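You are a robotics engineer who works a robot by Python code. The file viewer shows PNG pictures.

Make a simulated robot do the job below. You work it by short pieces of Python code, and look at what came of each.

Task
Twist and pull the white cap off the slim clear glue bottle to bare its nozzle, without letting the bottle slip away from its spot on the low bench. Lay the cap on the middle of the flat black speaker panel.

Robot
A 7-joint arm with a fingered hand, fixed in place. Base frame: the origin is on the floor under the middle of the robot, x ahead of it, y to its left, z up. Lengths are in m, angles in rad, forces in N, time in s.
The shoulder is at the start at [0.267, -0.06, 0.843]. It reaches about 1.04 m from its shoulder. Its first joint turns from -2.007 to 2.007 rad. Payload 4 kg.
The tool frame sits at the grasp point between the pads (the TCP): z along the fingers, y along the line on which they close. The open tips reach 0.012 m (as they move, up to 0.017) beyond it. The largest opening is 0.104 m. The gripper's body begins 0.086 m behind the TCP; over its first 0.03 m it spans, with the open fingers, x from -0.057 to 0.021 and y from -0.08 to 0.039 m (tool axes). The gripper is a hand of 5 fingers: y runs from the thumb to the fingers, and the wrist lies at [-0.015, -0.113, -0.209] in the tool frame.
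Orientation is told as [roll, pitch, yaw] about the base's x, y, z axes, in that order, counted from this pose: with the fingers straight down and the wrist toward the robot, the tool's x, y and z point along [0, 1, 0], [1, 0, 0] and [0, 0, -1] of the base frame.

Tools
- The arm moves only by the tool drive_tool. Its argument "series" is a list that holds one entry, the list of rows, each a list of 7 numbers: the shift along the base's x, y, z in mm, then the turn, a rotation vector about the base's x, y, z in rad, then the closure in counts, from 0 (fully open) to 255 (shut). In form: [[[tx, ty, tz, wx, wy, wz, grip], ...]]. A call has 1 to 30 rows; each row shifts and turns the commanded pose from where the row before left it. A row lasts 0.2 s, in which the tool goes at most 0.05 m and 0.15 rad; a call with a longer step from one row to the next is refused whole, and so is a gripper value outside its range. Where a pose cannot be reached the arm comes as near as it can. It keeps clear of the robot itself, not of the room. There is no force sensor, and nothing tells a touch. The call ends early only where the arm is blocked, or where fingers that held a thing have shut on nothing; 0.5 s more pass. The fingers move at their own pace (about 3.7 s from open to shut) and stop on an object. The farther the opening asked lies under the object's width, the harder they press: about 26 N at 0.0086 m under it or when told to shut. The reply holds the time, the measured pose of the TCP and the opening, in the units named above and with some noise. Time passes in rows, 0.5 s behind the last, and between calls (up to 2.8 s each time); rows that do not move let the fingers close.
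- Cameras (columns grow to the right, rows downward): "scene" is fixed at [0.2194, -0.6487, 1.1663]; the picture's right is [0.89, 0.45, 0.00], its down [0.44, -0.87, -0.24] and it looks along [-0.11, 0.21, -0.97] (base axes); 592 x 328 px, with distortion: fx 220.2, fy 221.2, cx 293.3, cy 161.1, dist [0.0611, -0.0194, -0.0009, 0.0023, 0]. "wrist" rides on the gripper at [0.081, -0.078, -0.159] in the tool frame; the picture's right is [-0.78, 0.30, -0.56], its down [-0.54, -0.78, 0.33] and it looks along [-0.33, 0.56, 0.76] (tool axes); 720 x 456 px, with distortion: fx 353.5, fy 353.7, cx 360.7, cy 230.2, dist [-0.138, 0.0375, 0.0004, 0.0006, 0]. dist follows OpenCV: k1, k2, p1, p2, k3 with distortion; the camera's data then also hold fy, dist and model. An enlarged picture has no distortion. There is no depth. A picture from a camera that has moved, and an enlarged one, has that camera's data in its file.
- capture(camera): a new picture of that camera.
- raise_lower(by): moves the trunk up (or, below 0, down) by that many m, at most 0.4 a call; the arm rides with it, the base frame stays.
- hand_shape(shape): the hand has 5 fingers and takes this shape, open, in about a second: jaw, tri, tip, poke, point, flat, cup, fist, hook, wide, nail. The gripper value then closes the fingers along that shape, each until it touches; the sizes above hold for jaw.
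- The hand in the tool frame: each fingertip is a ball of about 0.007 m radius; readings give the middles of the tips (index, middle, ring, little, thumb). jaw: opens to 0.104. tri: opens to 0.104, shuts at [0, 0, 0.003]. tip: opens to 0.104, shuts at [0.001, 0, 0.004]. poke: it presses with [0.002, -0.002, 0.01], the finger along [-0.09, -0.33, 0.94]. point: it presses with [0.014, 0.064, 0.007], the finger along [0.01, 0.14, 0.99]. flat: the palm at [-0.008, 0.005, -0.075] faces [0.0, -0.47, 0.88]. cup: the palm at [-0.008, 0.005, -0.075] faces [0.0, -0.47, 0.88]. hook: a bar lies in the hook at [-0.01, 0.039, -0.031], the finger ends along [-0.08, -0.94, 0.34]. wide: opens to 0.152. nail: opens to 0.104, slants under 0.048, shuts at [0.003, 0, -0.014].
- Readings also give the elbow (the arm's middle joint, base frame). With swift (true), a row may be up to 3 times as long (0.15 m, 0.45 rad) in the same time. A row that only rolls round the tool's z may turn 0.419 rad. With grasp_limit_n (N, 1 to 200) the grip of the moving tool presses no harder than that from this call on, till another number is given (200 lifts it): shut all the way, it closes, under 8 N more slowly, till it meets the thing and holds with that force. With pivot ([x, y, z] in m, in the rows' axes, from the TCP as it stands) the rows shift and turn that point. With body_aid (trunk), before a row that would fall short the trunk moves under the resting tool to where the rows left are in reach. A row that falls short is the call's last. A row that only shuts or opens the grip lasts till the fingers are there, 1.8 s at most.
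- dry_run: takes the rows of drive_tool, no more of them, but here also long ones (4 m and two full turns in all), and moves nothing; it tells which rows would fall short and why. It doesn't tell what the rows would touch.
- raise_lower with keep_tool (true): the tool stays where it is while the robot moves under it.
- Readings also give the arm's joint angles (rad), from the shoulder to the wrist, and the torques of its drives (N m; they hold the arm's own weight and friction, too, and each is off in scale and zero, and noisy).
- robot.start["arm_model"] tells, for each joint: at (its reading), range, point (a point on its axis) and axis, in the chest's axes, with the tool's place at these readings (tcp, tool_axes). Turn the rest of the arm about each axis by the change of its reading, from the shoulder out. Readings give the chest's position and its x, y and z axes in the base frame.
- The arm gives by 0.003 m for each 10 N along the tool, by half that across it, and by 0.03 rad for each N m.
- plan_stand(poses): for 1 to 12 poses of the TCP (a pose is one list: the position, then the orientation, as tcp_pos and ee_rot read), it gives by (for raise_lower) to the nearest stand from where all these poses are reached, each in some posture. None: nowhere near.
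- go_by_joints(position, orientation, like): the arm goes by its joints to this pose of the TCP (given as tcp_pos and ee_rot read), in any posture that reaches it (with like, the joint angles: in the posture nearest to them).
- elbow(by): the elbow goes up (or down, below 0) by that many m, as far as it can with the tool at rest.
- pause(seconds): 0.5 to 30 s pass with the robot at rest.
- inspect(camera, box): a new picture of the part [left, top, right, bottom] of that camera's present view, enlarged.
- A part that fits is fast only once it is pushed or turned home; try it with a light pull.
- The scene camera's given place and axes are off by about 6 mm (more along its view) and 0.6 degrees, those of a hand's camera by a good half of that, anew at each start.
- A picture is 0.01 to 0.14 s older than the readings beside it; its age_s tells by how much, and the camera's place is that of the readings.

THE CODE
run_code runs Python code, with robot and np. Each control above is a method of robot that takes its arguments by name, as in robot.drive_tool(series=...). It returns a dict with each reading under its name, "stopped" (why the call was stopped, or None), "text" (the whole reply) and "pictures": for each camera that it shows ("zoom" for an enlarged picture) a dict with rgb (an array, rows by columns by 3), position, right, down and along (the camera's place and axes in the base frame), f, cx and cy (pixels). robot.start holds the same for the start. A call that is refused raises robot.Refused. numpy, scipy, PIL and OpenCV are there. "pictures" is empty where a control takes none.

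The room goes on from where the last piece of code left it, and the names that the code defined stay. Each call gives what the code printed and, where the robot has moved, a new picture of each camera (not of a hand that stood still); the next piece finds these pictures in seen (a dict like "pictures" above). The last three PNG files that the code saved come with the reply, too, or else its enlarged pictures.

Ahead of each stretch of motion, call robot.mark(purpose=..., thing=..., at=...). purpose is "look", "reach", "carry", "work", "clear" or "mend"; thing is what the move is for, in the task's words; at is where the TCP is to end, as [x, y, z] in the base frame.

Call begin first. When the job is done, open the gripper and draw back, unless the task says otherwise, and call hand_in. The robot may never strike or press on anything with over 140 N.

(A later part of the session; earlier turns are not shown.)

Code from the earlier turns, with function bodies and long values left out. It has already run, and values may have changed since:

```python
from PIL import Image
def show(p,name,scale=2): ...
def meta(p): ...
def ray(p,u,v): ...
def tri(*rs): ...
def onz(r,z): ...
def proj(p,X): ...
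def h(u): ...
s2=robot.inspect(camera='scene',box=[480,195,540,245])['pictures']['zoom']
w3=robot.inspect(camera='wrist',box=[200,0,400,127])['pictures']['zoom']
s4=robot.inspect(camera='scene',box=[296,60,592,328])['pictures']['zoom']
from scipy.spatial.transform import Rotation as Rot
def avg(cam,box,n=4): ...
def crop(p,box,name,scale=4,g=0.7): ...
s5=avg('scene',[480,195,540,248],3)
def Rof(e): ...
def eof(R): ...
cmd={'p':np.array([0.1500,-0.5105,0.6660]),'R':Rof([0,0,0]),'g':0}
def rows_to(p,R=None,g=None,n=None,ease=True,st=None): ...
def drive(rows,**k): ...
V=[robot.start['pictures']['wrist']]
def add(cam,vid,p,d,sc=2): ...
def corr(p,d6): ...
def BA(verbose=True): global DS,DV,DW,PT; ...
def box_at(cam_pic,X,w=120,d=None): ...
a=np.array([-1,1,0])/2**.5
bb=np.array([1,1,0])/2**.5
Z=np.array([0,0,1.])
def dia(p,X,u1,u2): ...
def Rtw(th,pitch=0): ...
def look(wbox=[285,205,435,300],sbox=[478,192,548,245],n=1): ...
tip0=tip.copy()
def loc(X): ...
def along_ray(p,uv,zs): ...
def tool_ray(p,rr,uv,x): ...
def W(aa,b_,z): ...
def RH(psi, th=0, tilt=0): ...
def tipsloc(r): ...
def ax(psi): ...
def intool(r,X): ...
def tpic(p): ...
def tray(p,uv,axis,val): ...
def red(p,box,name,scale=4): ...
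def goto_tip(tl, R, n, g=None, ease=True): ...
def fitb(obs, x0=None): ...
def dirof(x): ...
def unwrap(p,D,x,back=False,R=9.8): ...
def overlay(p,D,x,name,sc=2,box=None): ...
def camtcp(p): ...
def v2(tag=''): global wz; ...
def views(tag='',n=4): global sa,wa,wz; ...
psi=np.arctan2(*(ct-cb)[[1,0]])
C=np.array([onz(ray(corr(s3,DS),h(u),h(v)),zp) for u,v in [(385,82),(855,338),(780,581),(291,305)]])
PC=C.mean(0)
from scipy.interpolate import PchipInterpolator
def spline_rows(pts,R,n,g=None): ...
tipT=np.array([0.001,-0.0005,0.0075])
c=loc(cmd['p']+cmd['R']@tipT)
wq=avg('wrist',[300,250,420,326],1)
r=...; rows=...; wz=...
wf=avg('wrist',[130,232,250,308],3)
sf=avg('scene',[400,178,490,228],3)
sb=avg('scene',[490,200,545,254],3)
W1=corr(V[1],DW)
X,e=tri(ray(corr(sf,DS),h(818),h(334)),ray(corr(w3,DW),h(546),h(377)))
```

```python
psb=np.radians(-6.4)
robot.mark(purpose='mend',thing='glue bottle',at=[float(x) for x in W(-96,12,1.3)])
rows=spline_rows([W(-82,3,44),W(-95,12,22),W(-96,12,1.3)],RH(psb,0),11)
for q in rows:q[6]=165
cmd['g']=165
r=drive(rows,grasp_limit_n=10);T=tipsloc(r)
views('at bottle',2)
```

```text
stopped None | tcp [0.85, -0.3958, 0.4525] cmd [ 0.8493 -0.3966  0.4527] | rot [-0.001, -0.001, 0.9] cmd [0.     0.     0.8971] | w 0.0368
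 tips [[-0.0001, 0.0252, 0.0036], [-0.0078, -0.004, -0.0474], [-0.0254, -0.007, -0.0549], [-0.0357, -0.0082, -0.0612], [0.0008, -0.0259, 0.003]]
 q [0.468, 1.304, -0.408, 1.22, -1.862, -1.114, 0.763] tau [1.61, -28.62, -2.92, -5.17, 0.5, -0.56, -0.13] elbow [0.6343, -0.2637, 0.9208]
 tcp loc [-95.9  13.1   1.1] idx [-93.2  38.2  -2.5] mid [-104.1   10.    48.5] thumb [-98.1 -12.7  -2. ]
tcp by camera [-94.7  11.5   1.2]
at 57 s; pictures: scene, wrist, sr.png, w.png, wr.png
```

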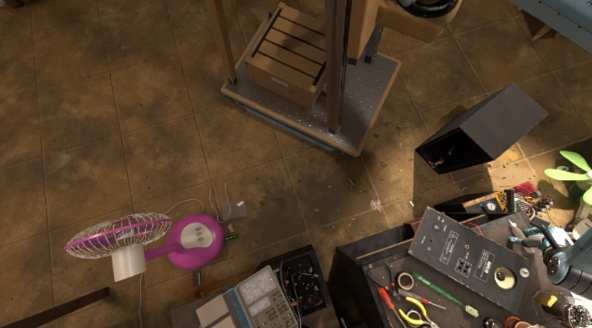

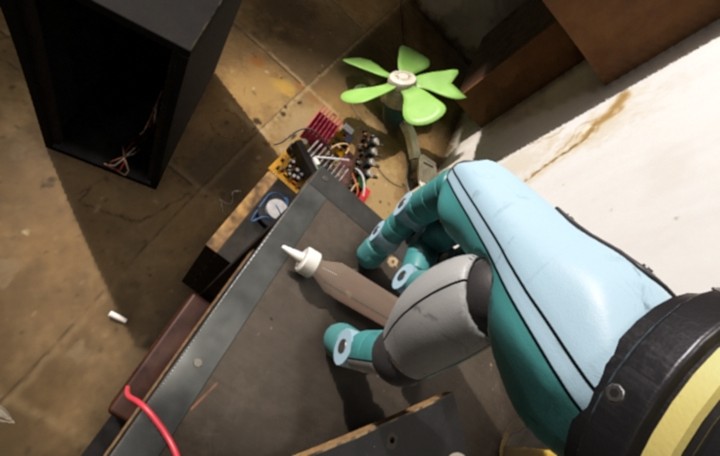

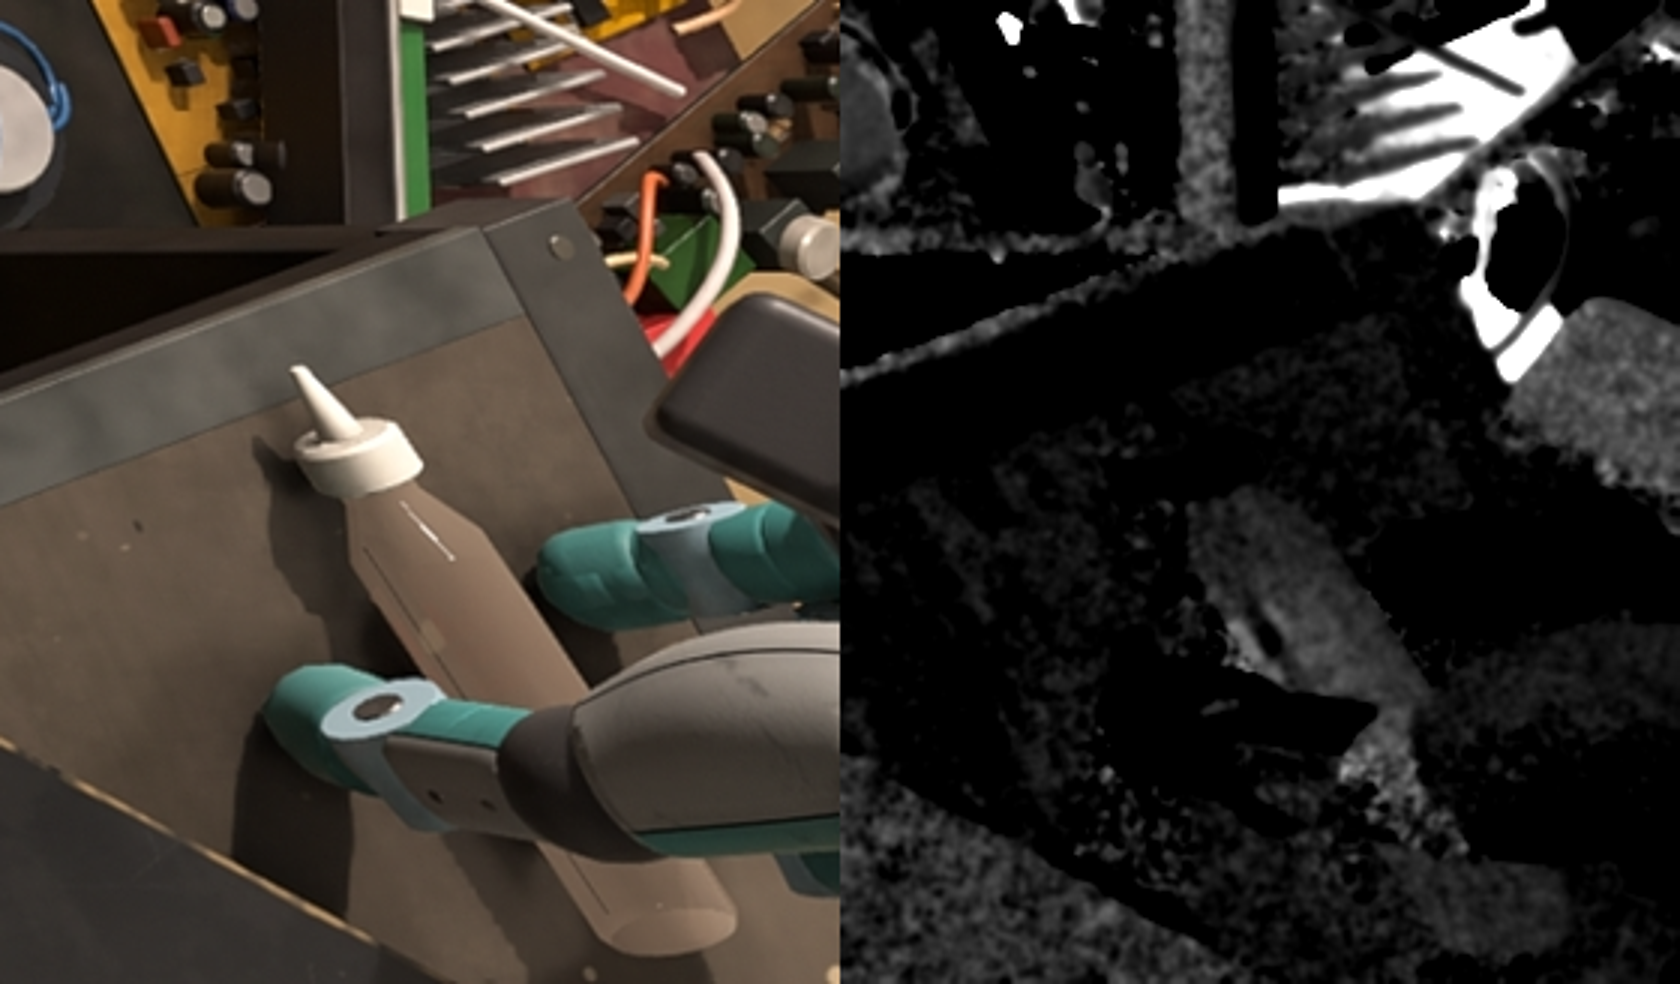

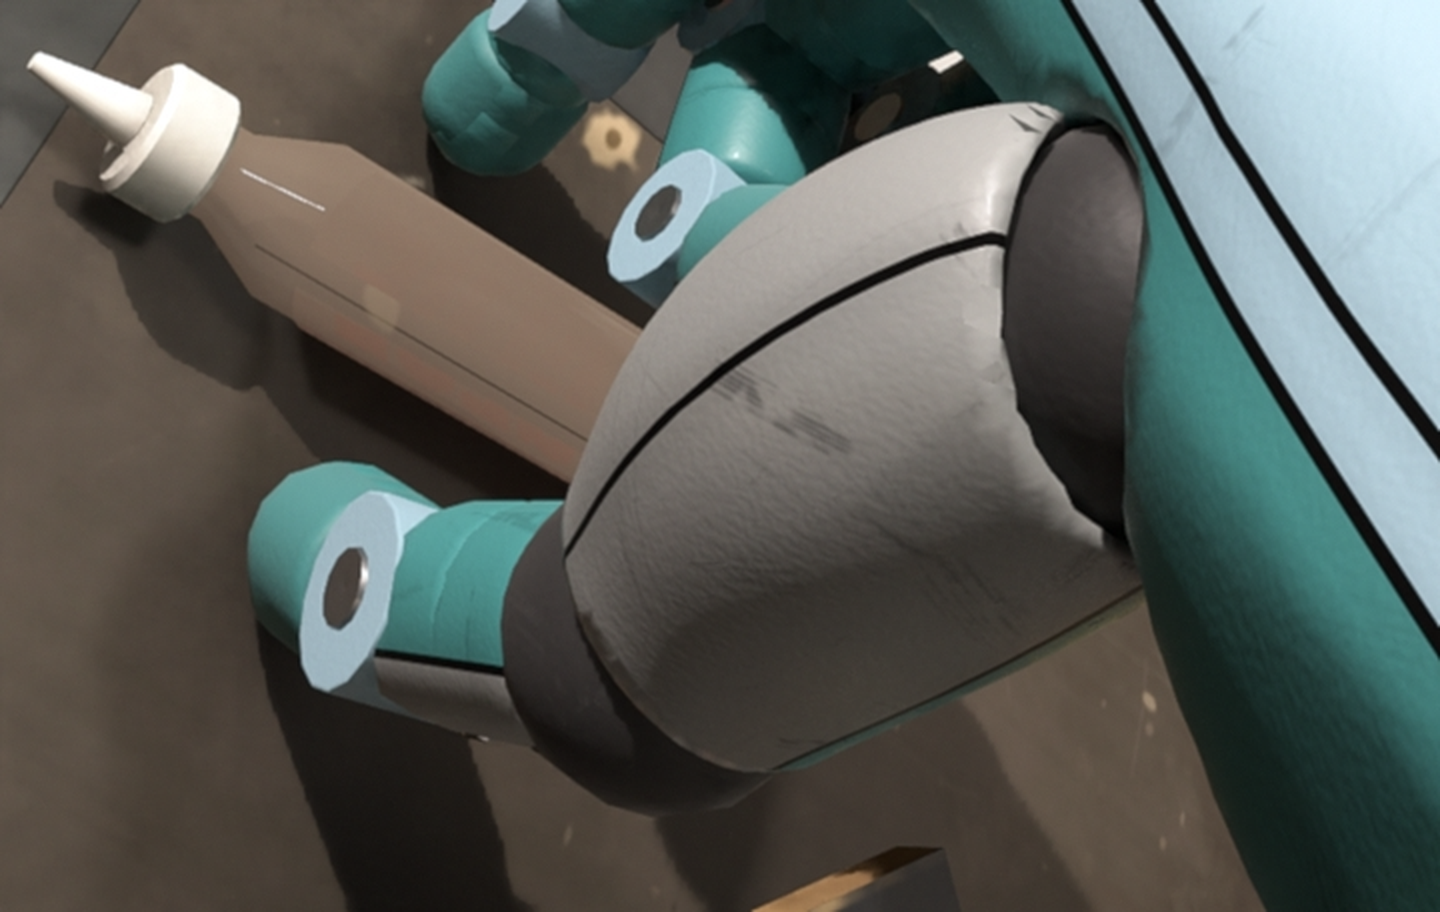

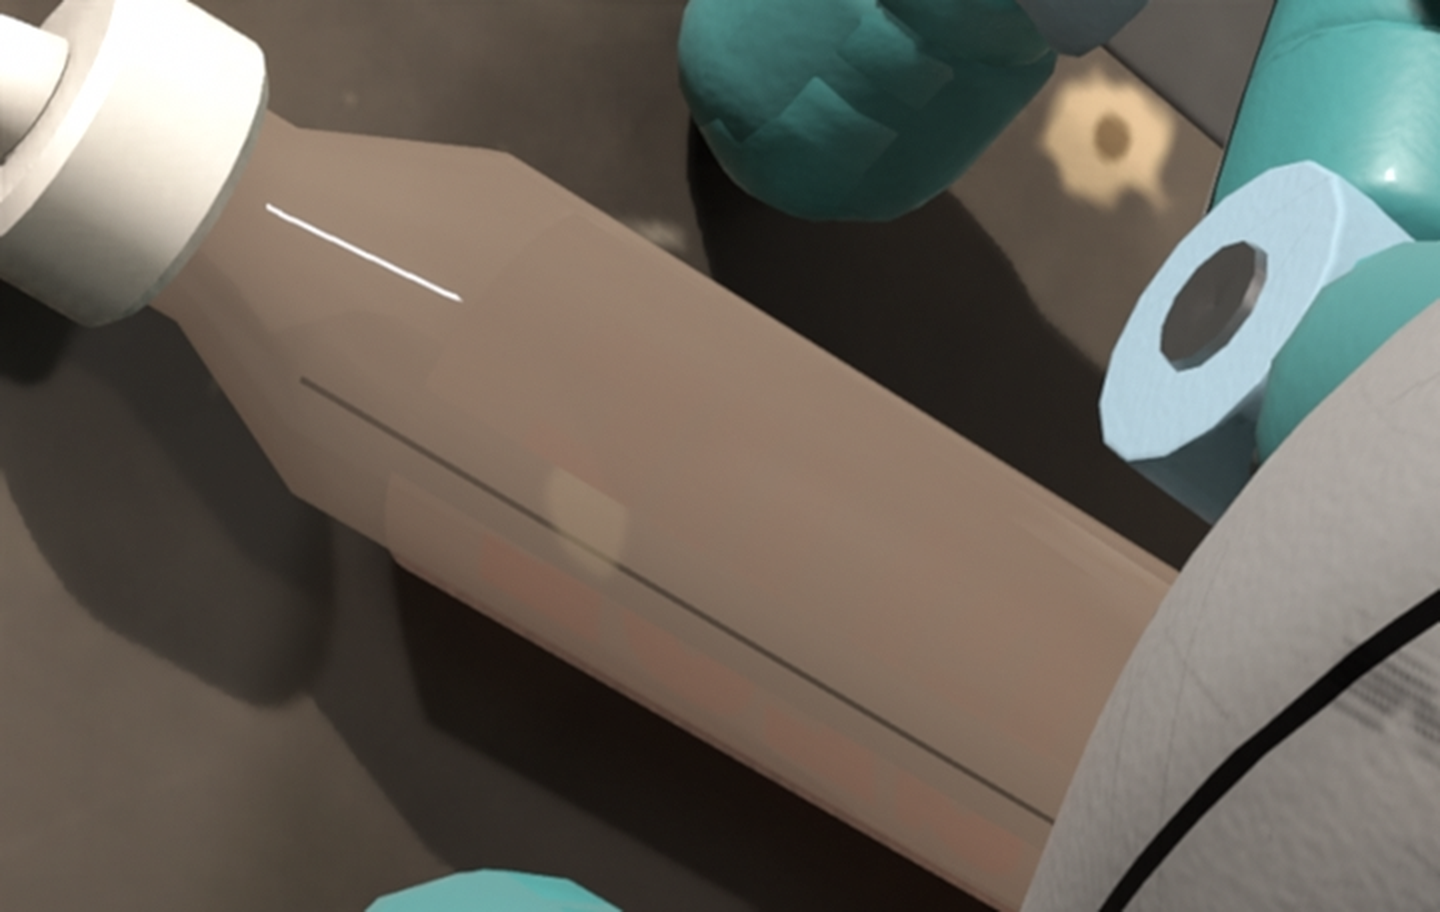

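```python
robot.mark(purpose='mend',thing='glue bottle',at=[float(x) for x in W(-64.5,0.6,1.5)])
rows=rows_to(cmd['p'],g=255,n=1)+rows_to(cmd['p'],n=1)+rows_to(W(-64.8,0.6,1.5),RH(0,0),n=7)+rows_to(cmd['p'],n=1)
r=drive(rows,grasp_limit_n=4);T=tipsloc(r)
if r['stopped'] is None:
    r=drive(rows_to(cmd['p'],g=165,n=1));T=tipsloc(r)
wa=avg('wrist',[260,220,520,400],1);show(wa,'w.png');sa=avg('scene',[480,195,540,248],2)
Image.fromarray(np.concatenate([s5['rgb'][:,150:450],sa['rgb'][:,150:450]],1)).resize((1500,820)).save('s.png')
AM=robot.start['arm_model']
def fk(q,dz=0):
    pts=np.array(AM['point']+[AM['tcp']]);axs=np.array(AM['axis']);Rt=np.array(AM['tool_axes']).T
    for i in range(7):
        Q=Rot.from_rotvec(axs[i]*(q[i]-AM['at'][i])).as_matrix()
        pts[i+1:]=(pts[i+1:]-pts[i])@Q.T+pts[i];axs[i+1:]=axs[i+1:]@Q.T;Rt=Q@Rt
    return pts+[0.2687,-0.0006,0.8433+dz],Rt
print(fk(r['joint angles'])[0],r['elbow'],r['tcp_pos'])
Rf=RH(0.03,0,0.24)
print(robot.plan_stand(poses=[[0.737,-0.33,0.0,*eof(Rf)],[*W(110,-10,60),*eof(Rf)],[*W(-96,-172,25),*eof(RH(0.03,0,0.24))]])['text'])
```

```text
stopped None | tcp [0.8197, -0.3827, 0.453] cmd [ 0.8191 -0.3826  0.4529] | rot [0.001, -0.002, 0.789] cmd [0.     0.     0.7854] | w 0.0118
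 tips [[0.0009, 0.0121, 0.004], [-0.0086, -0.0028, -0.0555], [-0.0246, -0.0071, -0.0618], [-0.0361, -0.0063, -0.067], [-0.0001, -0.0167, 0.0037]]
 q [0.463, 1.232, -0.389, 1.415, -1.768, -1.026, 0.688] tau [1.66, -28.46, -3.25, -3.86, 0.47, -0.53, 0.05] elbow [0.6301, -0.2546, 0.9528]
 tcp loc [-65.2   1.    1.6] idx [-64.3  13.1  -2.4] mid [-73.9  -1.9  57. ] thumb [-65.4 -15.7  -2.2]
stopped None | tcp [0.8194, -0.3824, 0.4534] cmd [ 0.8191 -0.3826  0.4529] | rot [0.002, -0.002, 0.788] cmd [0.     0.     0.7854] | w 0.0373
 tips [[0.0003, 0.0266, 0.004], [-0.0085, -0.0039, -0.0475], [-0.0238, -0.0076, -0.0564], [-0.0365, -0.0078, -0.0628], [-0.0001, -0.0264, 0.0028]]
 q [0.463, 1.23, -0.389, 1.419, -1.768, -1.026, 0.689] tau [1.1, -28.1, -3.63, -3.85, 0.48, -0.6, -0.08] elbow [0.6301, -0.2546, 0.9528]
 tcp loc [-64.8   1.    2. ] idx [-64.4  27.6  -2. ] mid [-73.4  -3.   49.4] thumb [-65.  -25.4  -0.9]
[[ 0.2682 -0.0597  0.7439]
 [ 0.2682 -0.0595  0.8439]
 [ 0.3754 -0.1131  0.8866]
 [ 0.63   -0.2571  0.9511]
 [ 0.6908 -0.3353  0.8721]
 [ 0.7507 -0.4726  0.6648]
 [ 0.7805 -0.4427  0.6089]
 [ 0.8205 -0.3816  0.4556]] [0.6301, -0.2546, 0.9528] [0.8194, -0.3824, 0.4534]
by: -0.2
at 62 s; pictures: scene, wrist, w.png, s.png
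```

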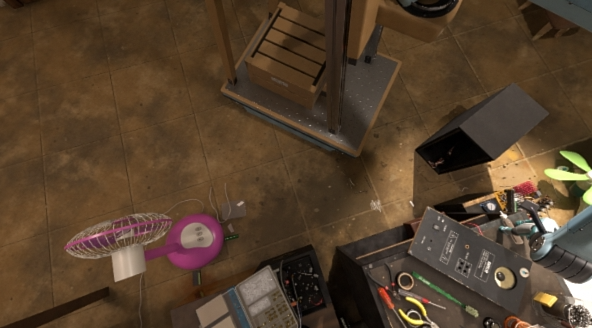

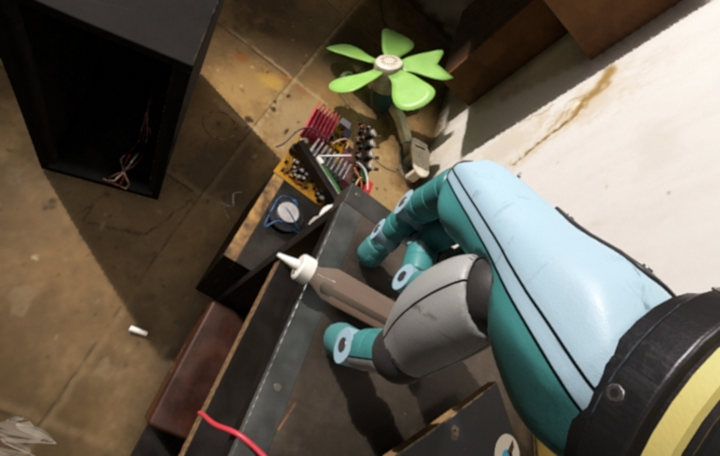

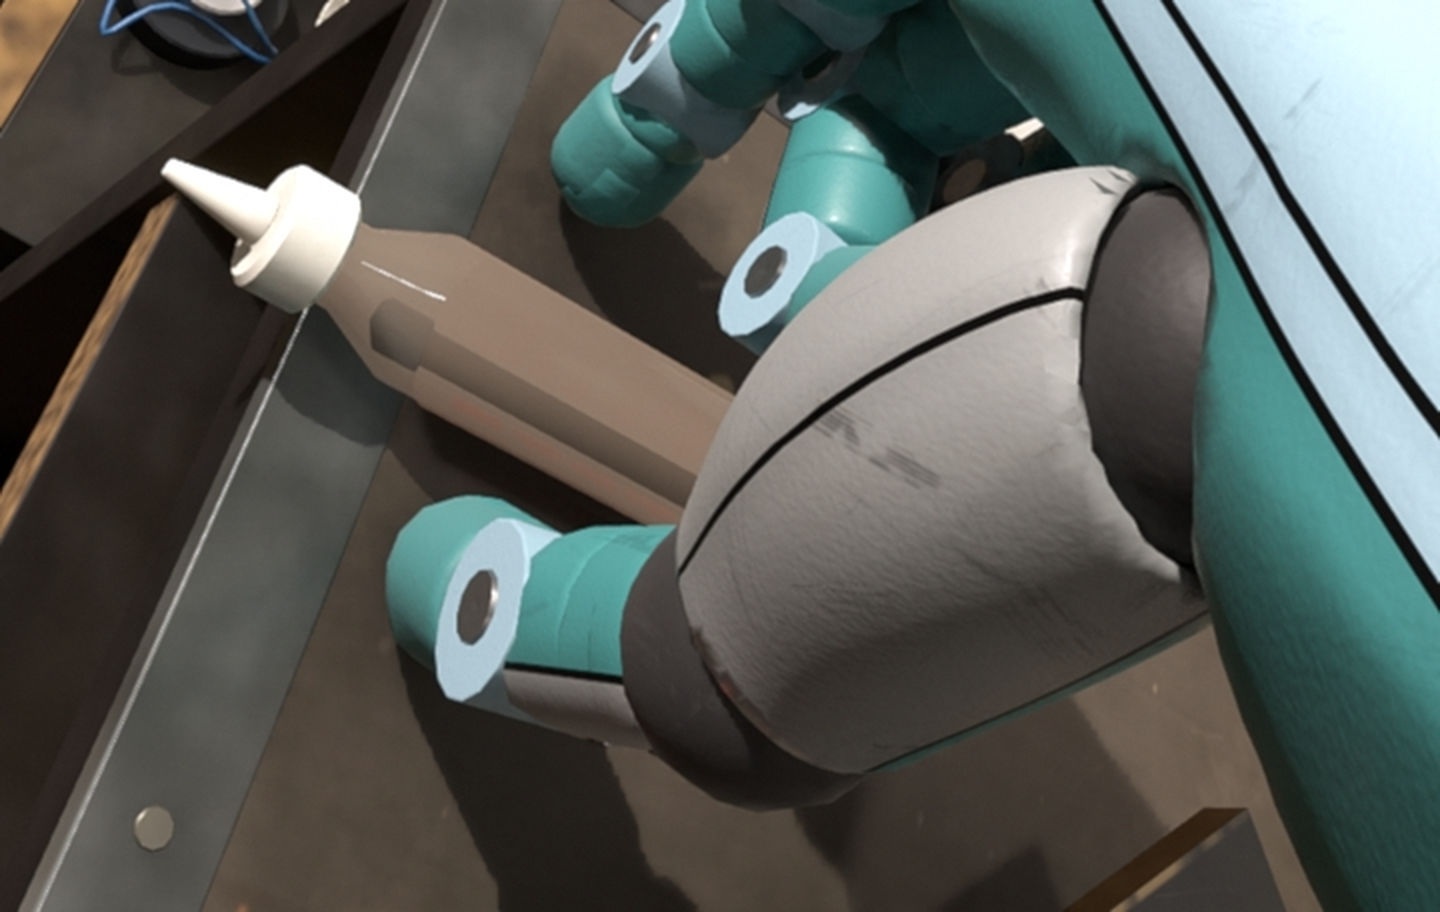

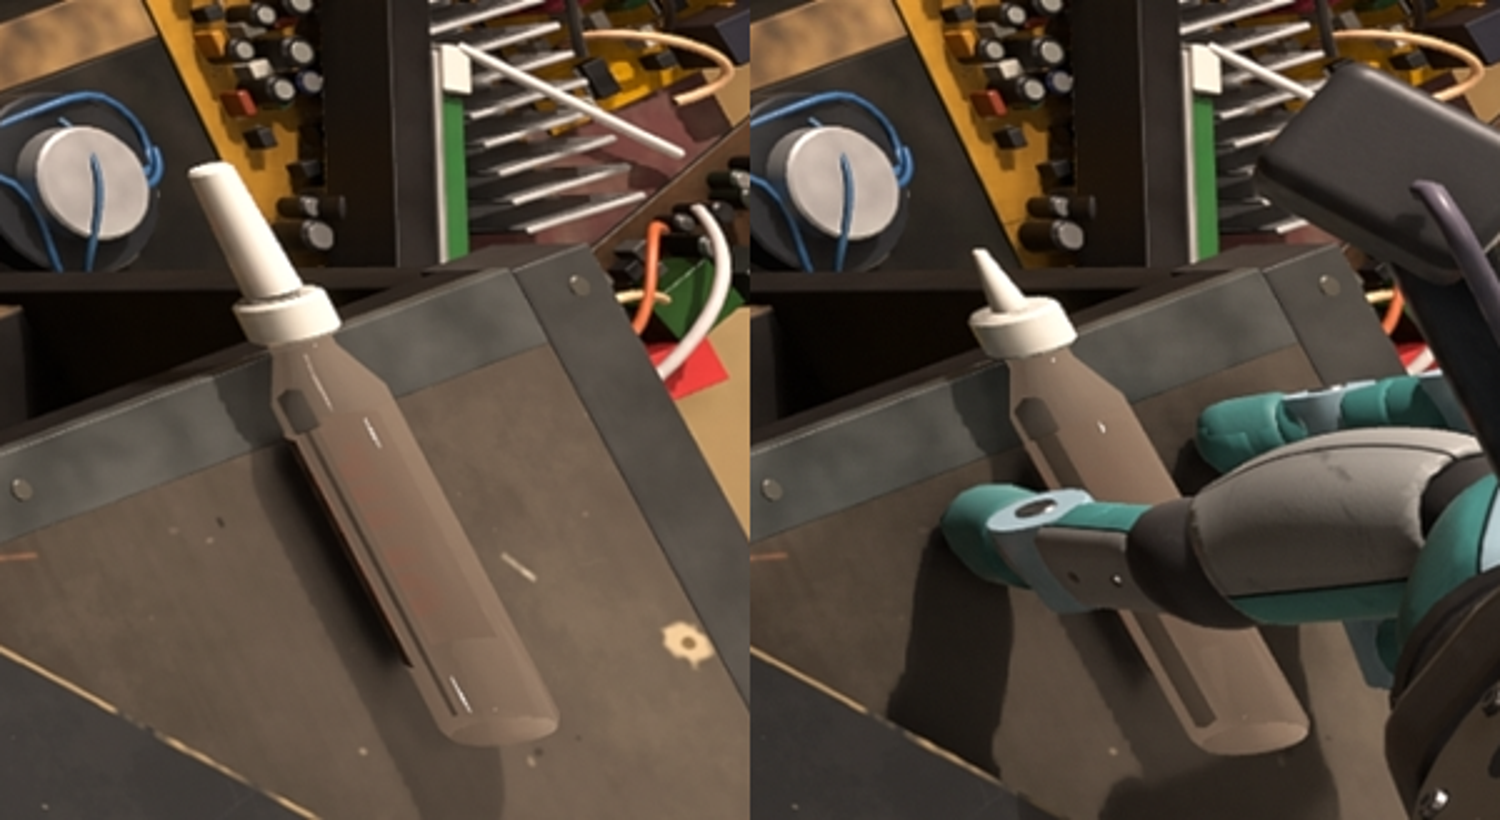

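```python
def segd(p,A,B):
    t=np.clip((p-A)@(B-A)/((B-A)@(B-A)),0,1);return np.linalg.norm(p-A-t*(B-A))
def clear(q,dz):
    P_,_=fk(q,dz);edge=[C[0]+(C[1]-C[0])*t for t in np.linspace(0,1,30)]+[C[0]+(C[3]-C[0])*t for t in np.linspace(0,1,15)]
    be=[W(-37,b_,-12) for b_ in range(-400,80,10)]+[W(-15,0,-3)]
    segs=[(P_[1],P_[3]),(P_[3],P_[5]),(P_[5],P_[7])]
    return dict(panel=[round(min(segd(p,*s) for p in edge),3) for s in segs],bench=[round(min(segd(p,*s) for p in be),3) for s in segs],wrist=loc(P_[5]).round(),elbow=loc(P_[3]).round())
def ik(q,p,R,dz):
    q=np.array(q,float)
    def e(q):
        P_,Rt=fk(q,dz);return np.r_[p-P_[7],0.3*Rot.from_matrix(R@Rt.T).as_rotvec()]
    for it in range(200):
        e0=e(q);J=np.stack([(e0-e(q+np.eye(7)[i]*1e-5))/1e-5 for i in range(7)],1)
        d=np.linalg.pinv(J)@e0;q+=d*min(1,0.05/max(1e-9,np.abs(d).max()))
        if np.linalg.norm(e0)<1e-5:break
    return q
q=r['joint angles']
for l,dz in [((100,10,20),0),((100,10,-180),-0.2),((75,-5,-330),-0.2),((35,-18,-400),-0.2),((30,-20,-452),-0.2)]:
    q=ik(q,W(*l),Rf,dz);print(l,q.round(2),clear(q,dz))
robot.mark(purpose='mend',thing='white cap',at=[0.737,-0.330,0.004])
rows=spline_rows([W(-62,1,28),W(-20,3,42),W(60,8,36),W(100,10,15)],Rf,12)
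r=drive(rows);print(clear(r['joint angles'],r['chest position'][2]-0.8433))
```

```text
(100, 10, 20) [ 0.39  0.99 -0.29  2.16 -1.12 -0.89 -0.21] {'panel': [np.float64(0.577), np.float64(0.244), np.float64(0.184)], 'bench': [np.float64(0.627), np.float64(0.295), np.float64(0.118)], 'wrist': array([ 138., -102.,  227.]), 'elbow': array([202., -26., 592.])}
(100, 10, -180) [ 0.39  0.99 -0.29  2.16 -1.12 -0.89 -0.21] {'panel': [np.float64(0.42), np.float64(0.133), np.float64(0.133)], 'bench': [np.float64(0.451), np.float64(0.18), np.float64(0.159)], 'wrist': array([ 138., -102.,   27.]), 'elbow': array([202., -26., 392.])}
(75, -5, -330) [ 0.45  1.36 -0.25  1.86 -1.03 -0.93 -0.29] {'panel': [np.float64(0.294), np.float64(0.137), np.float64(0.18)], 'bench': [np.float64(0.298), np.float64(0.161), np.float64(0.187)], 'wrist': array([ 113., -117., -123.]), 'elbow': array([151., -31., 243.])}
(35, -18, -400) [ 0.5   1.53 -0.25  1.6  -1.1  -0.9  -0.19] {'panel': [np.float64(0.228), np.float64(0.126), np.float64(0.226)], 'bench': [np.float64(0.239), np.float64(0.142), np.float64(0.212)], 'wrist': array([  73., -130., -193.]), 'elbow': array([142., -51., 170.])}
(30, -20, -452) [ 0.52  1.66 -0.25  1.45 -1.11 -0.88 -0.16] {'panel': [np.float64(0.195), np.float64(0.137), np.float64(0.275)], 'bench': [np.float64(0.21), np.float64(0.152), np.float64(0.256)], 'wrist': array([  68., -132., -245.]), 'elbow': array([146., -60., 118.])}
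stopped None | tcp [0.7102, -0.2586, 0.4681] cmd [ 0.7092 -0.2595  0.4664] | rot [-0.243, -0.001, 0.757] cmd [-0.24    0.      0.7554] | w 0.0373
 tips [[0.0003, 0.0266, 0.004], [-0.0079, -0.0045, -0.0473], [-0.0245, -0.0073, -0.0555], [-0.0367, -0.0073, -0.0606], [-0.0001, -0.0264, 0.0028]]
 q [0.396, 0.997, -0.274, 2.155, -1.114, -0.883, -0.222] tau [0.78, -21.99, -1.81, -0.19, 0.14, -0.87, -0.08] elbow [0.6098, -0.2139, 1.0402]
{'panel': [np.float64(0.576), np.float64(0.243), np.float64(0.184)], 'bench': [np.float64(0.626), np.float64(0.292), np.float64(0.117)], 'wrist': array([ 138., -100.,  225.]), 'elbow': array([201., -27., 590.])}
at 65 s; pictures: scene, wrist
```

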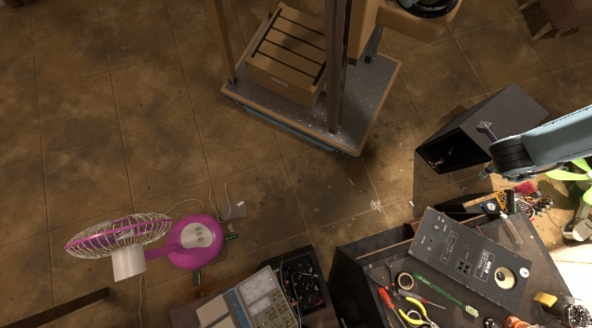

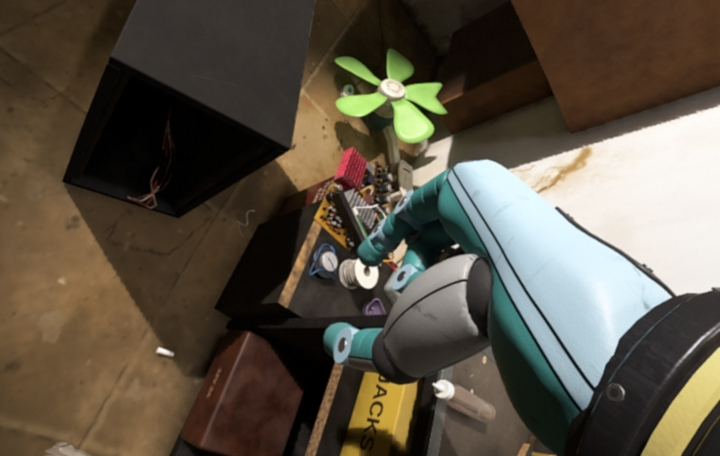

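```python
wf2=avg('wrist',[105,314,225,390],2);show(wf2,'w0.png')
r=robot.raise_lower(by=-0.2);print(r['stopped'],r['tcp_pos'],r['ee_rot'],r['chest position'],r['chest axes'])
r=robot.hand_shape(shape='nail');print(r['tcp_pos'],r['fingertips'])
cmd['p']=np.array(r['tcp_pos']);cmd['g']=0
print(clear(r['joint angles'],r['chest position'][2]-0.8433))
rows=spline_rows([W(75,-5,-330),W(40,-18,-405)],Rf,14)
for q in rows:q[6]=195
cmd['g']=195
r=drive(rows,grasp_limit_n=10);T=tipsloc(r);print(clear(r['joint angles'],r['chest position'][2]-0.8433),r['chest position'])
pw=robot.capture(camera='wrist')['pictures']['wrist']
capc=np.array([0.7372,-0.3303,0.0045])
wf3=avg('wrist',box_at(pw,capc,150,DW),2);show(wf3,'w.png')
sf3=avg('scene',[400,178,490,228],2);show(sf3,'s.png');print(camtcp(wf3))
```

```text
None [0.71, -0.2603, 0.2682] [-0.242, -0.003, 0.756] [0.3032, -0.0003, 0.6441] [[1.0, 0.0, -0.0014], [0.0, 1.0, 0.0008], [0.0014, -0.0008, 1.0]]
[0.7093, -0.259, 0.2661] [[0.0002, 0.0561, 0.0036], [-0.0079, -0.0045, -0.0473], [-0.0245, -0.0073, -0.0555], [-0.0367, -0.0073, -0.0606], [-0.0001, -0.0578, 0.0021]]
{'panel': [np.float64(0.409), np.float64(0.133), np.float64(0.133)], 'bench': [np.float64(0.454), np.float64(0.205), np.float64(0.19)], 'wrist': array([ 164., -127.,   24.]), 'elbow': array([191., -66., 396.])}
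stopped None | tcp [0.7317, -0.322, 0.0483] cmd [ 0.7319 -0.3217  0.0464] | rot [-0.242, -0.003, 0.756] cmd [-0.24    0.      0.7554] | w 0.0252
 tips [[0.002, 0.0204, -0.0133], [-0.0079, -0.0045, -0.0473], [-0.024, -0.0067, -0.055], [-0.0354, -0.0082, -0.0615], [0.0031, -0.0203, -0.0146]]
 q [0.602, 1.518, -0.187, 1.682, -1.101, -0.878, -0.339] tau [0.77, -24.62, -1.59, -0.03, 0.09, -0.74, 0.05] elbow [0.6503, -0.3077, 0.6273]
 tcp loc [  39.9  -18.3 -403.1] idx [  44.4    2.2 -390.7] mid [  43.7  -22.9 -355.3] thumb [  47.   -38.5 -389.8]
{'panel': [np.float64(0.208), np.float64(0.108), np.float64(0.227)], 'bench': [np.float64(0.25), np.float64(0.154), np.float64(0.23)], 'wrist': array([ 103., -156., -194.]), 'elbow': array([133., -90., 177.])} [0.3032, -0.0004, 0.6443]
[ 0.7311 -0.3232  0.0479]
at 73 s; pictures: scene, wrist, w0.png, w.png, s.png
```

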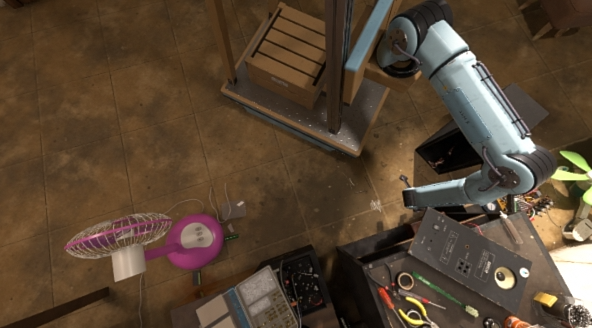

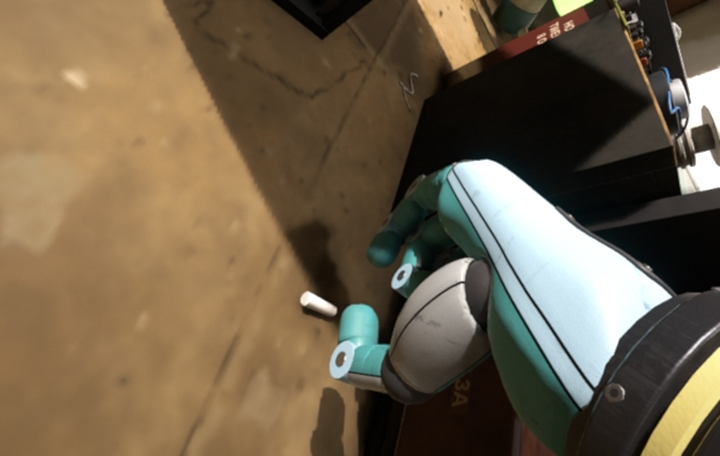

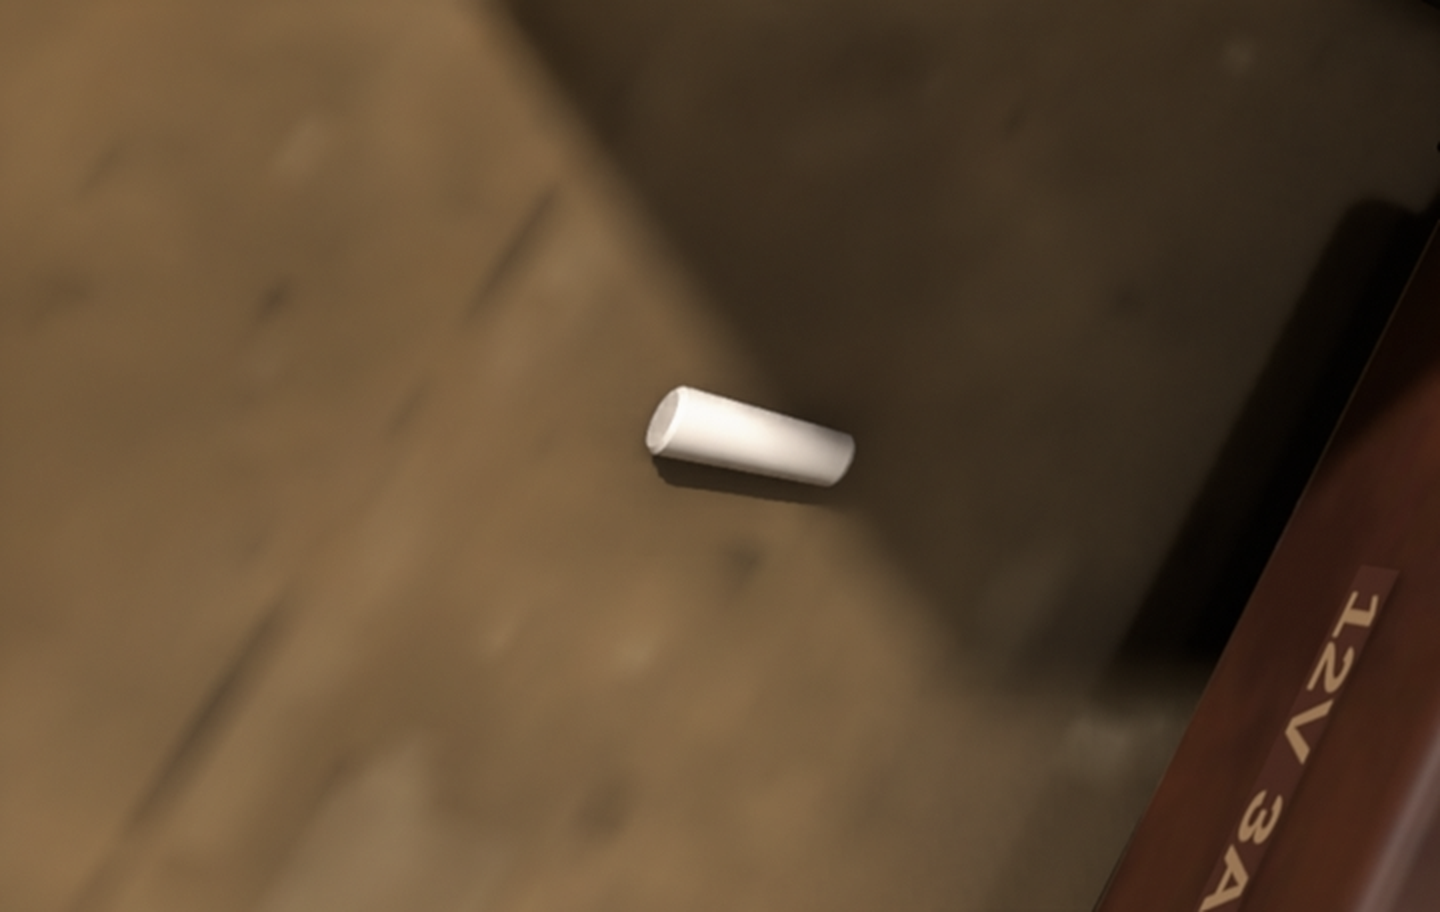

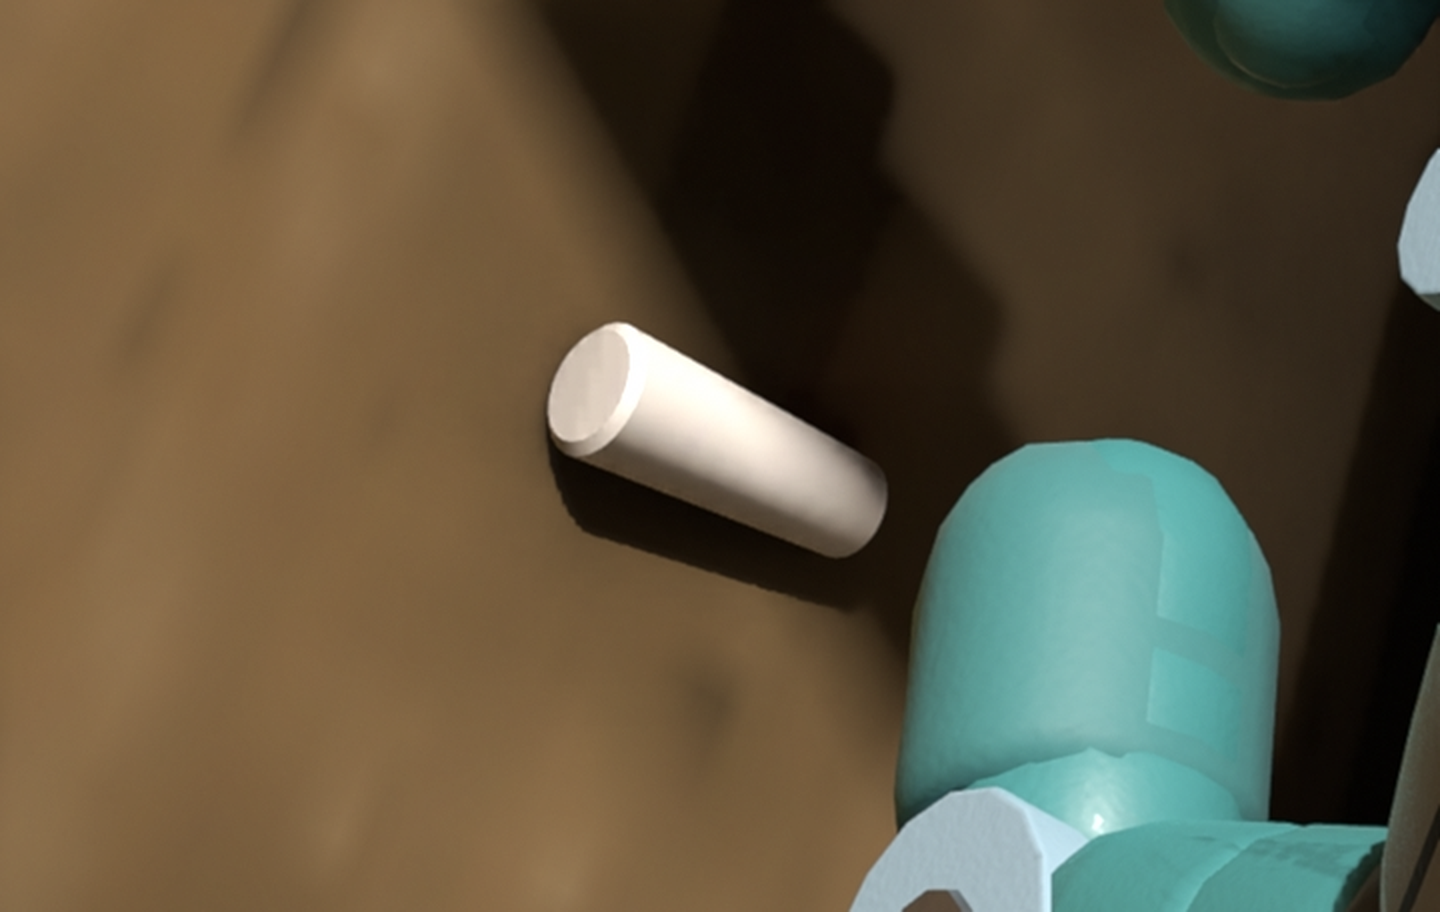

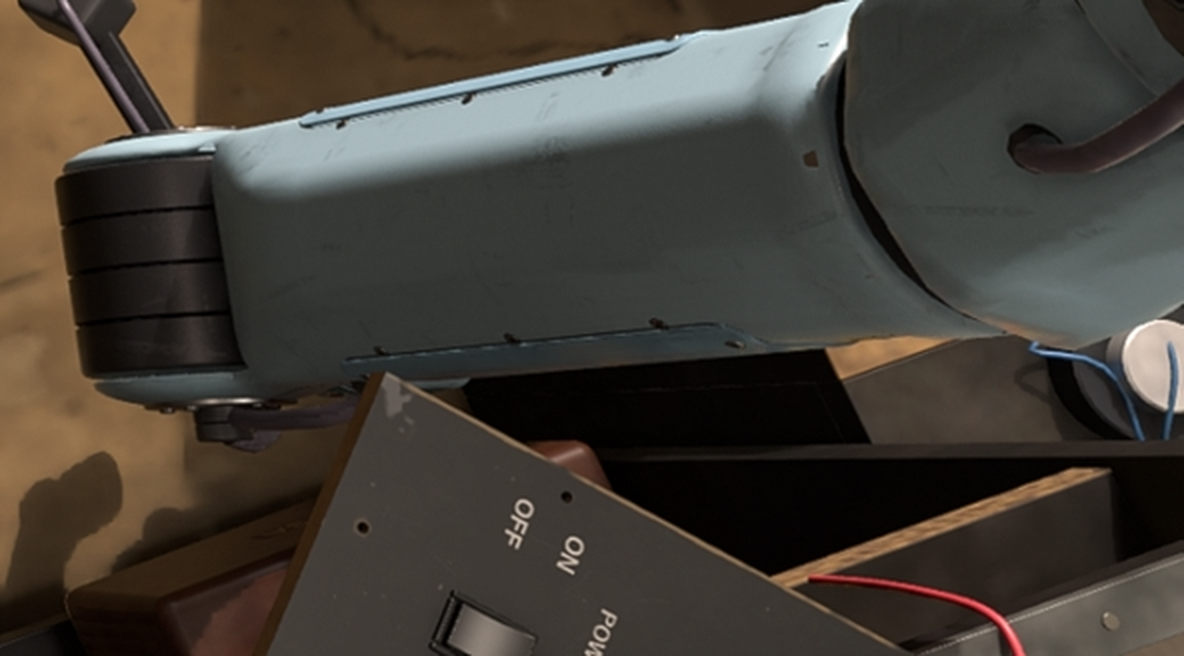

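```python
E=[]
for n,u1,u2,u3,us in [('wide',(664,418),(665,420),(590,386),(164,313)),('tip',(821,490),(840,460),(853,509),(198,371))]:
    rs=[ray(corr(p,DW),h(u[0]),h(u[1])) for p,u in ((wf,u1),(wf2,u2),(wf3,u3))]
    print(n,tri(*rs),onz(rs[2],0.0045));E.append(onz(rs[2],0.0045))
d=E[0]-E[1];print(np.linalg.norm(d),np.degrees(np.arctan2(d@bb,d@a)))
print(dia(corr(wf3,DW),E[0],(628,324),(568,456)))
capc=(E[0]*0.53+E[1]*0.47);print(capc,loc(capc))
wn=avg('wrist',[310,225,450,385],3);crop(wn,[150,0,600,456],'w.png',2,0.6)
```

```text
wide (array([ 0.7274, -0.3229,  0.0036]), [0.00012458697962789225, 0.0002446830578457807, 0.0001872602917769509]) [ 0.7268 -0.3226  0.0045]
tip (array([ 0.7477, -0.3379,  0.0028]), [0.00014241740933578647, 0.0001989137141173699, 0.00012240469478355217]) [ 0.7464 -0.3375  0.0045]
0.024596569302260368 -7.808496093731186
0.009573046129190124
[ 0.736  -0.3296  0.0045] [  31.4824  -20.6751 -446.9469]
at 73 s; pictures: w.png
```

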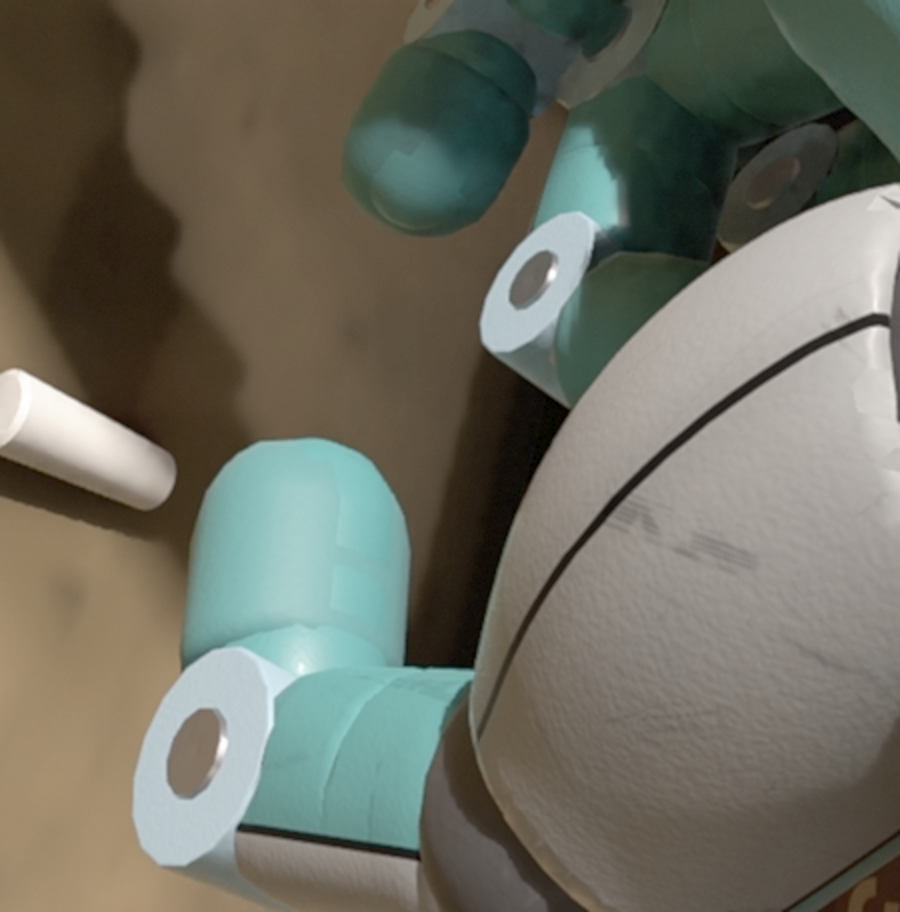

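```python
capc=np.array([0.7366,-0.3298,0.0038]);nT=np.array([0.0026,0,-0.014])
Rg=RH(-0.06,0,0.16)
cmd['p']=np.array([0.7315,-0.3224,0.0478])
tg=np.array([capc[0],capc[1],0.0105])-Rg@nT
robot.mark(purpose='mend',thing='white cap',at=[float(x) for x in tg])
r=drive(rows_to(tg,Rg,g=203,n=7))
def tipsb(r):
    T=np.array(r['tcp_pos'])+np.array(r['fingertips'])@Rof(r['ee_rot']).T;print(' idx',T[0],'thumb',T[4],'mid',(T[0]+T[4])/2)
tipsb(r)
def wv(name='w.png',g=0.65):
    global wn
    robot.capture(camera='scene');wn=avg('wrist',[300,235,450,345],3);crop(wn,[0,0,720,456],name,2,g);print('camtcp',camtcp(wn))
wv()
```

```text
stopped None | tcp [0.7414, -0.3319, -0.0054] cmd [ 0.7402 -0.333  -0.0029] | rot [-0.164, 0.003, 0.846] cmd [-0.16    0.      0.8454] | w 0.0217
 tips [[0.0019, 0.0178, -0.0144], [-0.0079, -0.0045, -0.0473], [-0.024, -0.0067, -0.055], [-0.0357, -0.008, -0.0617], [0.0029, -0.0182, -0.0151]]
 q [0.6, 1.655, -0.215, 1.431, -1.33, -0.85, -0.105] tau [0.6, -25.0, -1.77, -0.93, 0.08, -0.74, 0.0] elbow [0.6457, -0.3043, 0.5715]
 idx [ 0.7501 -0.3157  0.0084] thumb [ 0.7254 -0.342   0.0091] mid [ 0.7377 -0.3289  0.0088]
camtcp [ 0.7396 -0.3333 -0.0058]
at 75 s; pictures: scene, wrist, w.png
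```

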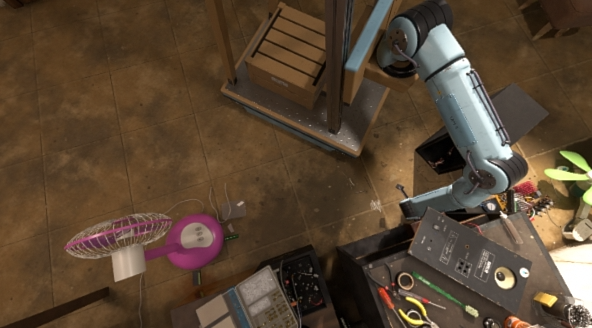

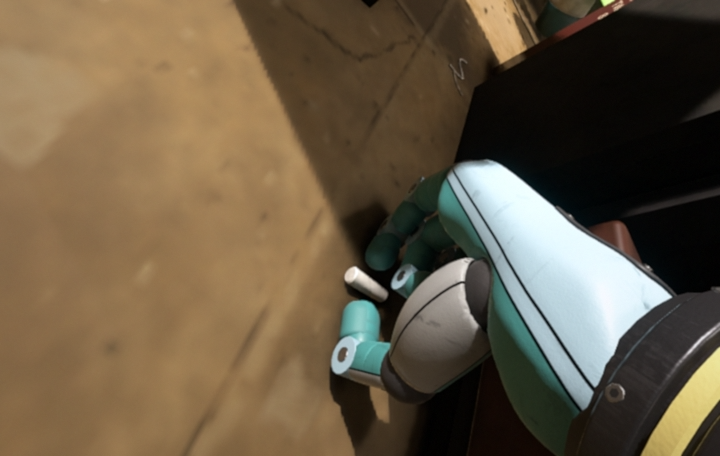

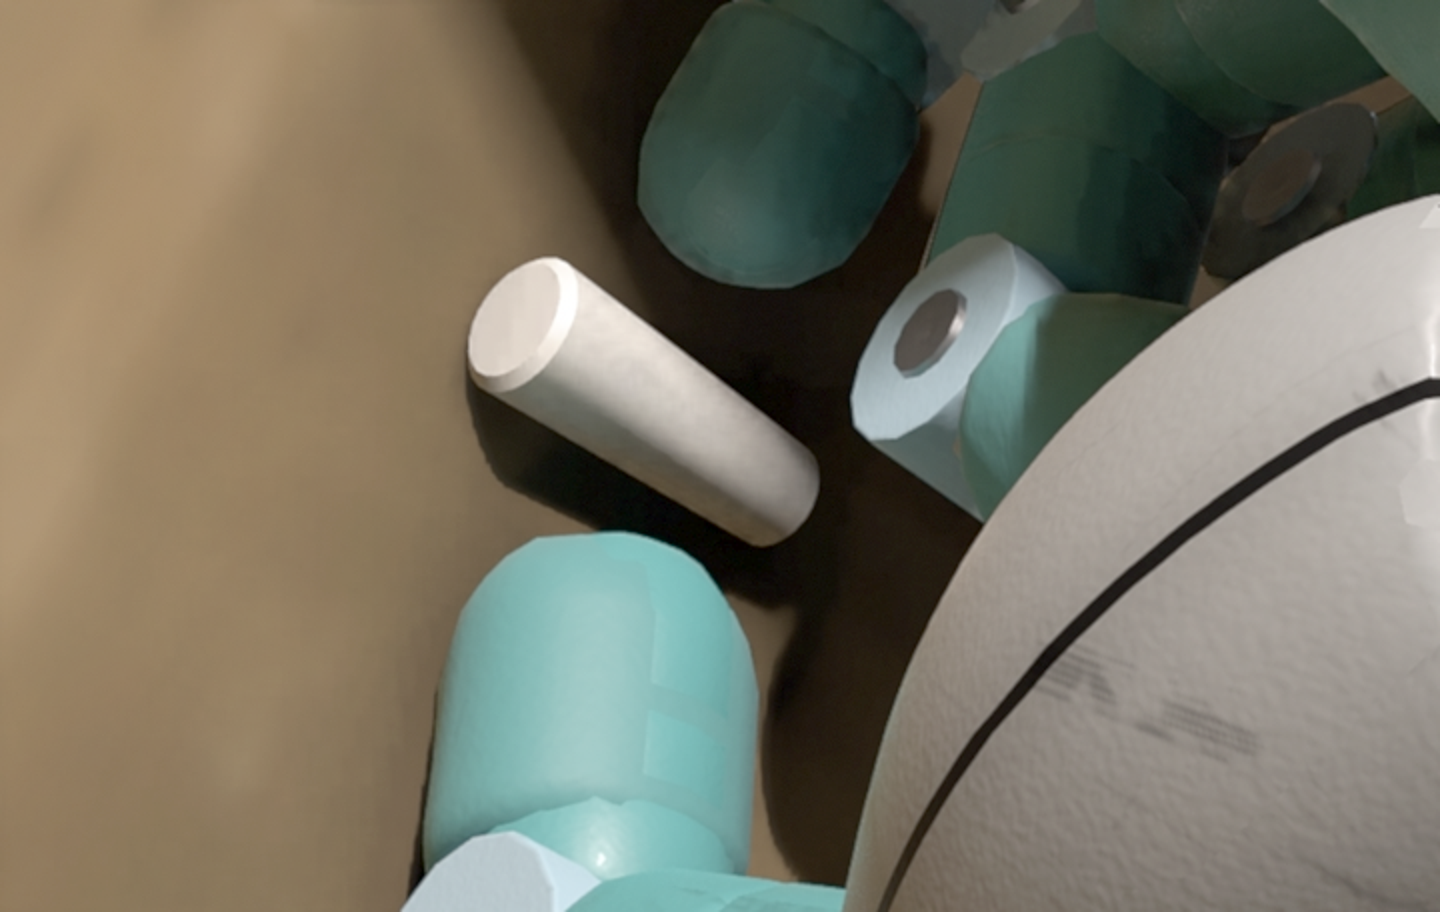

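```python
r=drive(rows_to(cmd['p']-0.0033*Z,n=2)+rows_to(cmd['p'],g=255,n=1)+rows_to(cmd['p'],n=2),grasp_limit_n=5);tipsb(r)
wv()
```

```text
stopped None | tcp [0.7414, -0.3323, -0.0059] cmd [ 0.7402 -0.333  -0.0062] | rot [-0.163, 0.001, 0.844] cmd [-0.16    0.      0.8454] | w 0.0047
 tips [[0.0036, 0.0095, -0.0144], [-0.0092, -0.0022, -0.0566], [-0.0251, -0.0057, -0.0627], [-0.0358, -0.0071, -0.0687], [0.0033, -0.0101, -0.0151]]
 q [0.602, 1.656, -0.215, 1.428, -1.33, -0.853, -0.103] tau [2.06, -22.17, -3.44, 0.14, -0.12, 0.28, -0.05] elbow [0.6428, -0.3038, 0.5712]
 idx [ 0.7433 -0.3213  0.0077] thumb [ 0.7304 -0.336   0.0085] mid [ 0.7369 -0.3287  0.0081]
camtcp [ 0.7401 -0.3333 -0.0056]
at 78 s; pictures: scene, wrist, w.png
```

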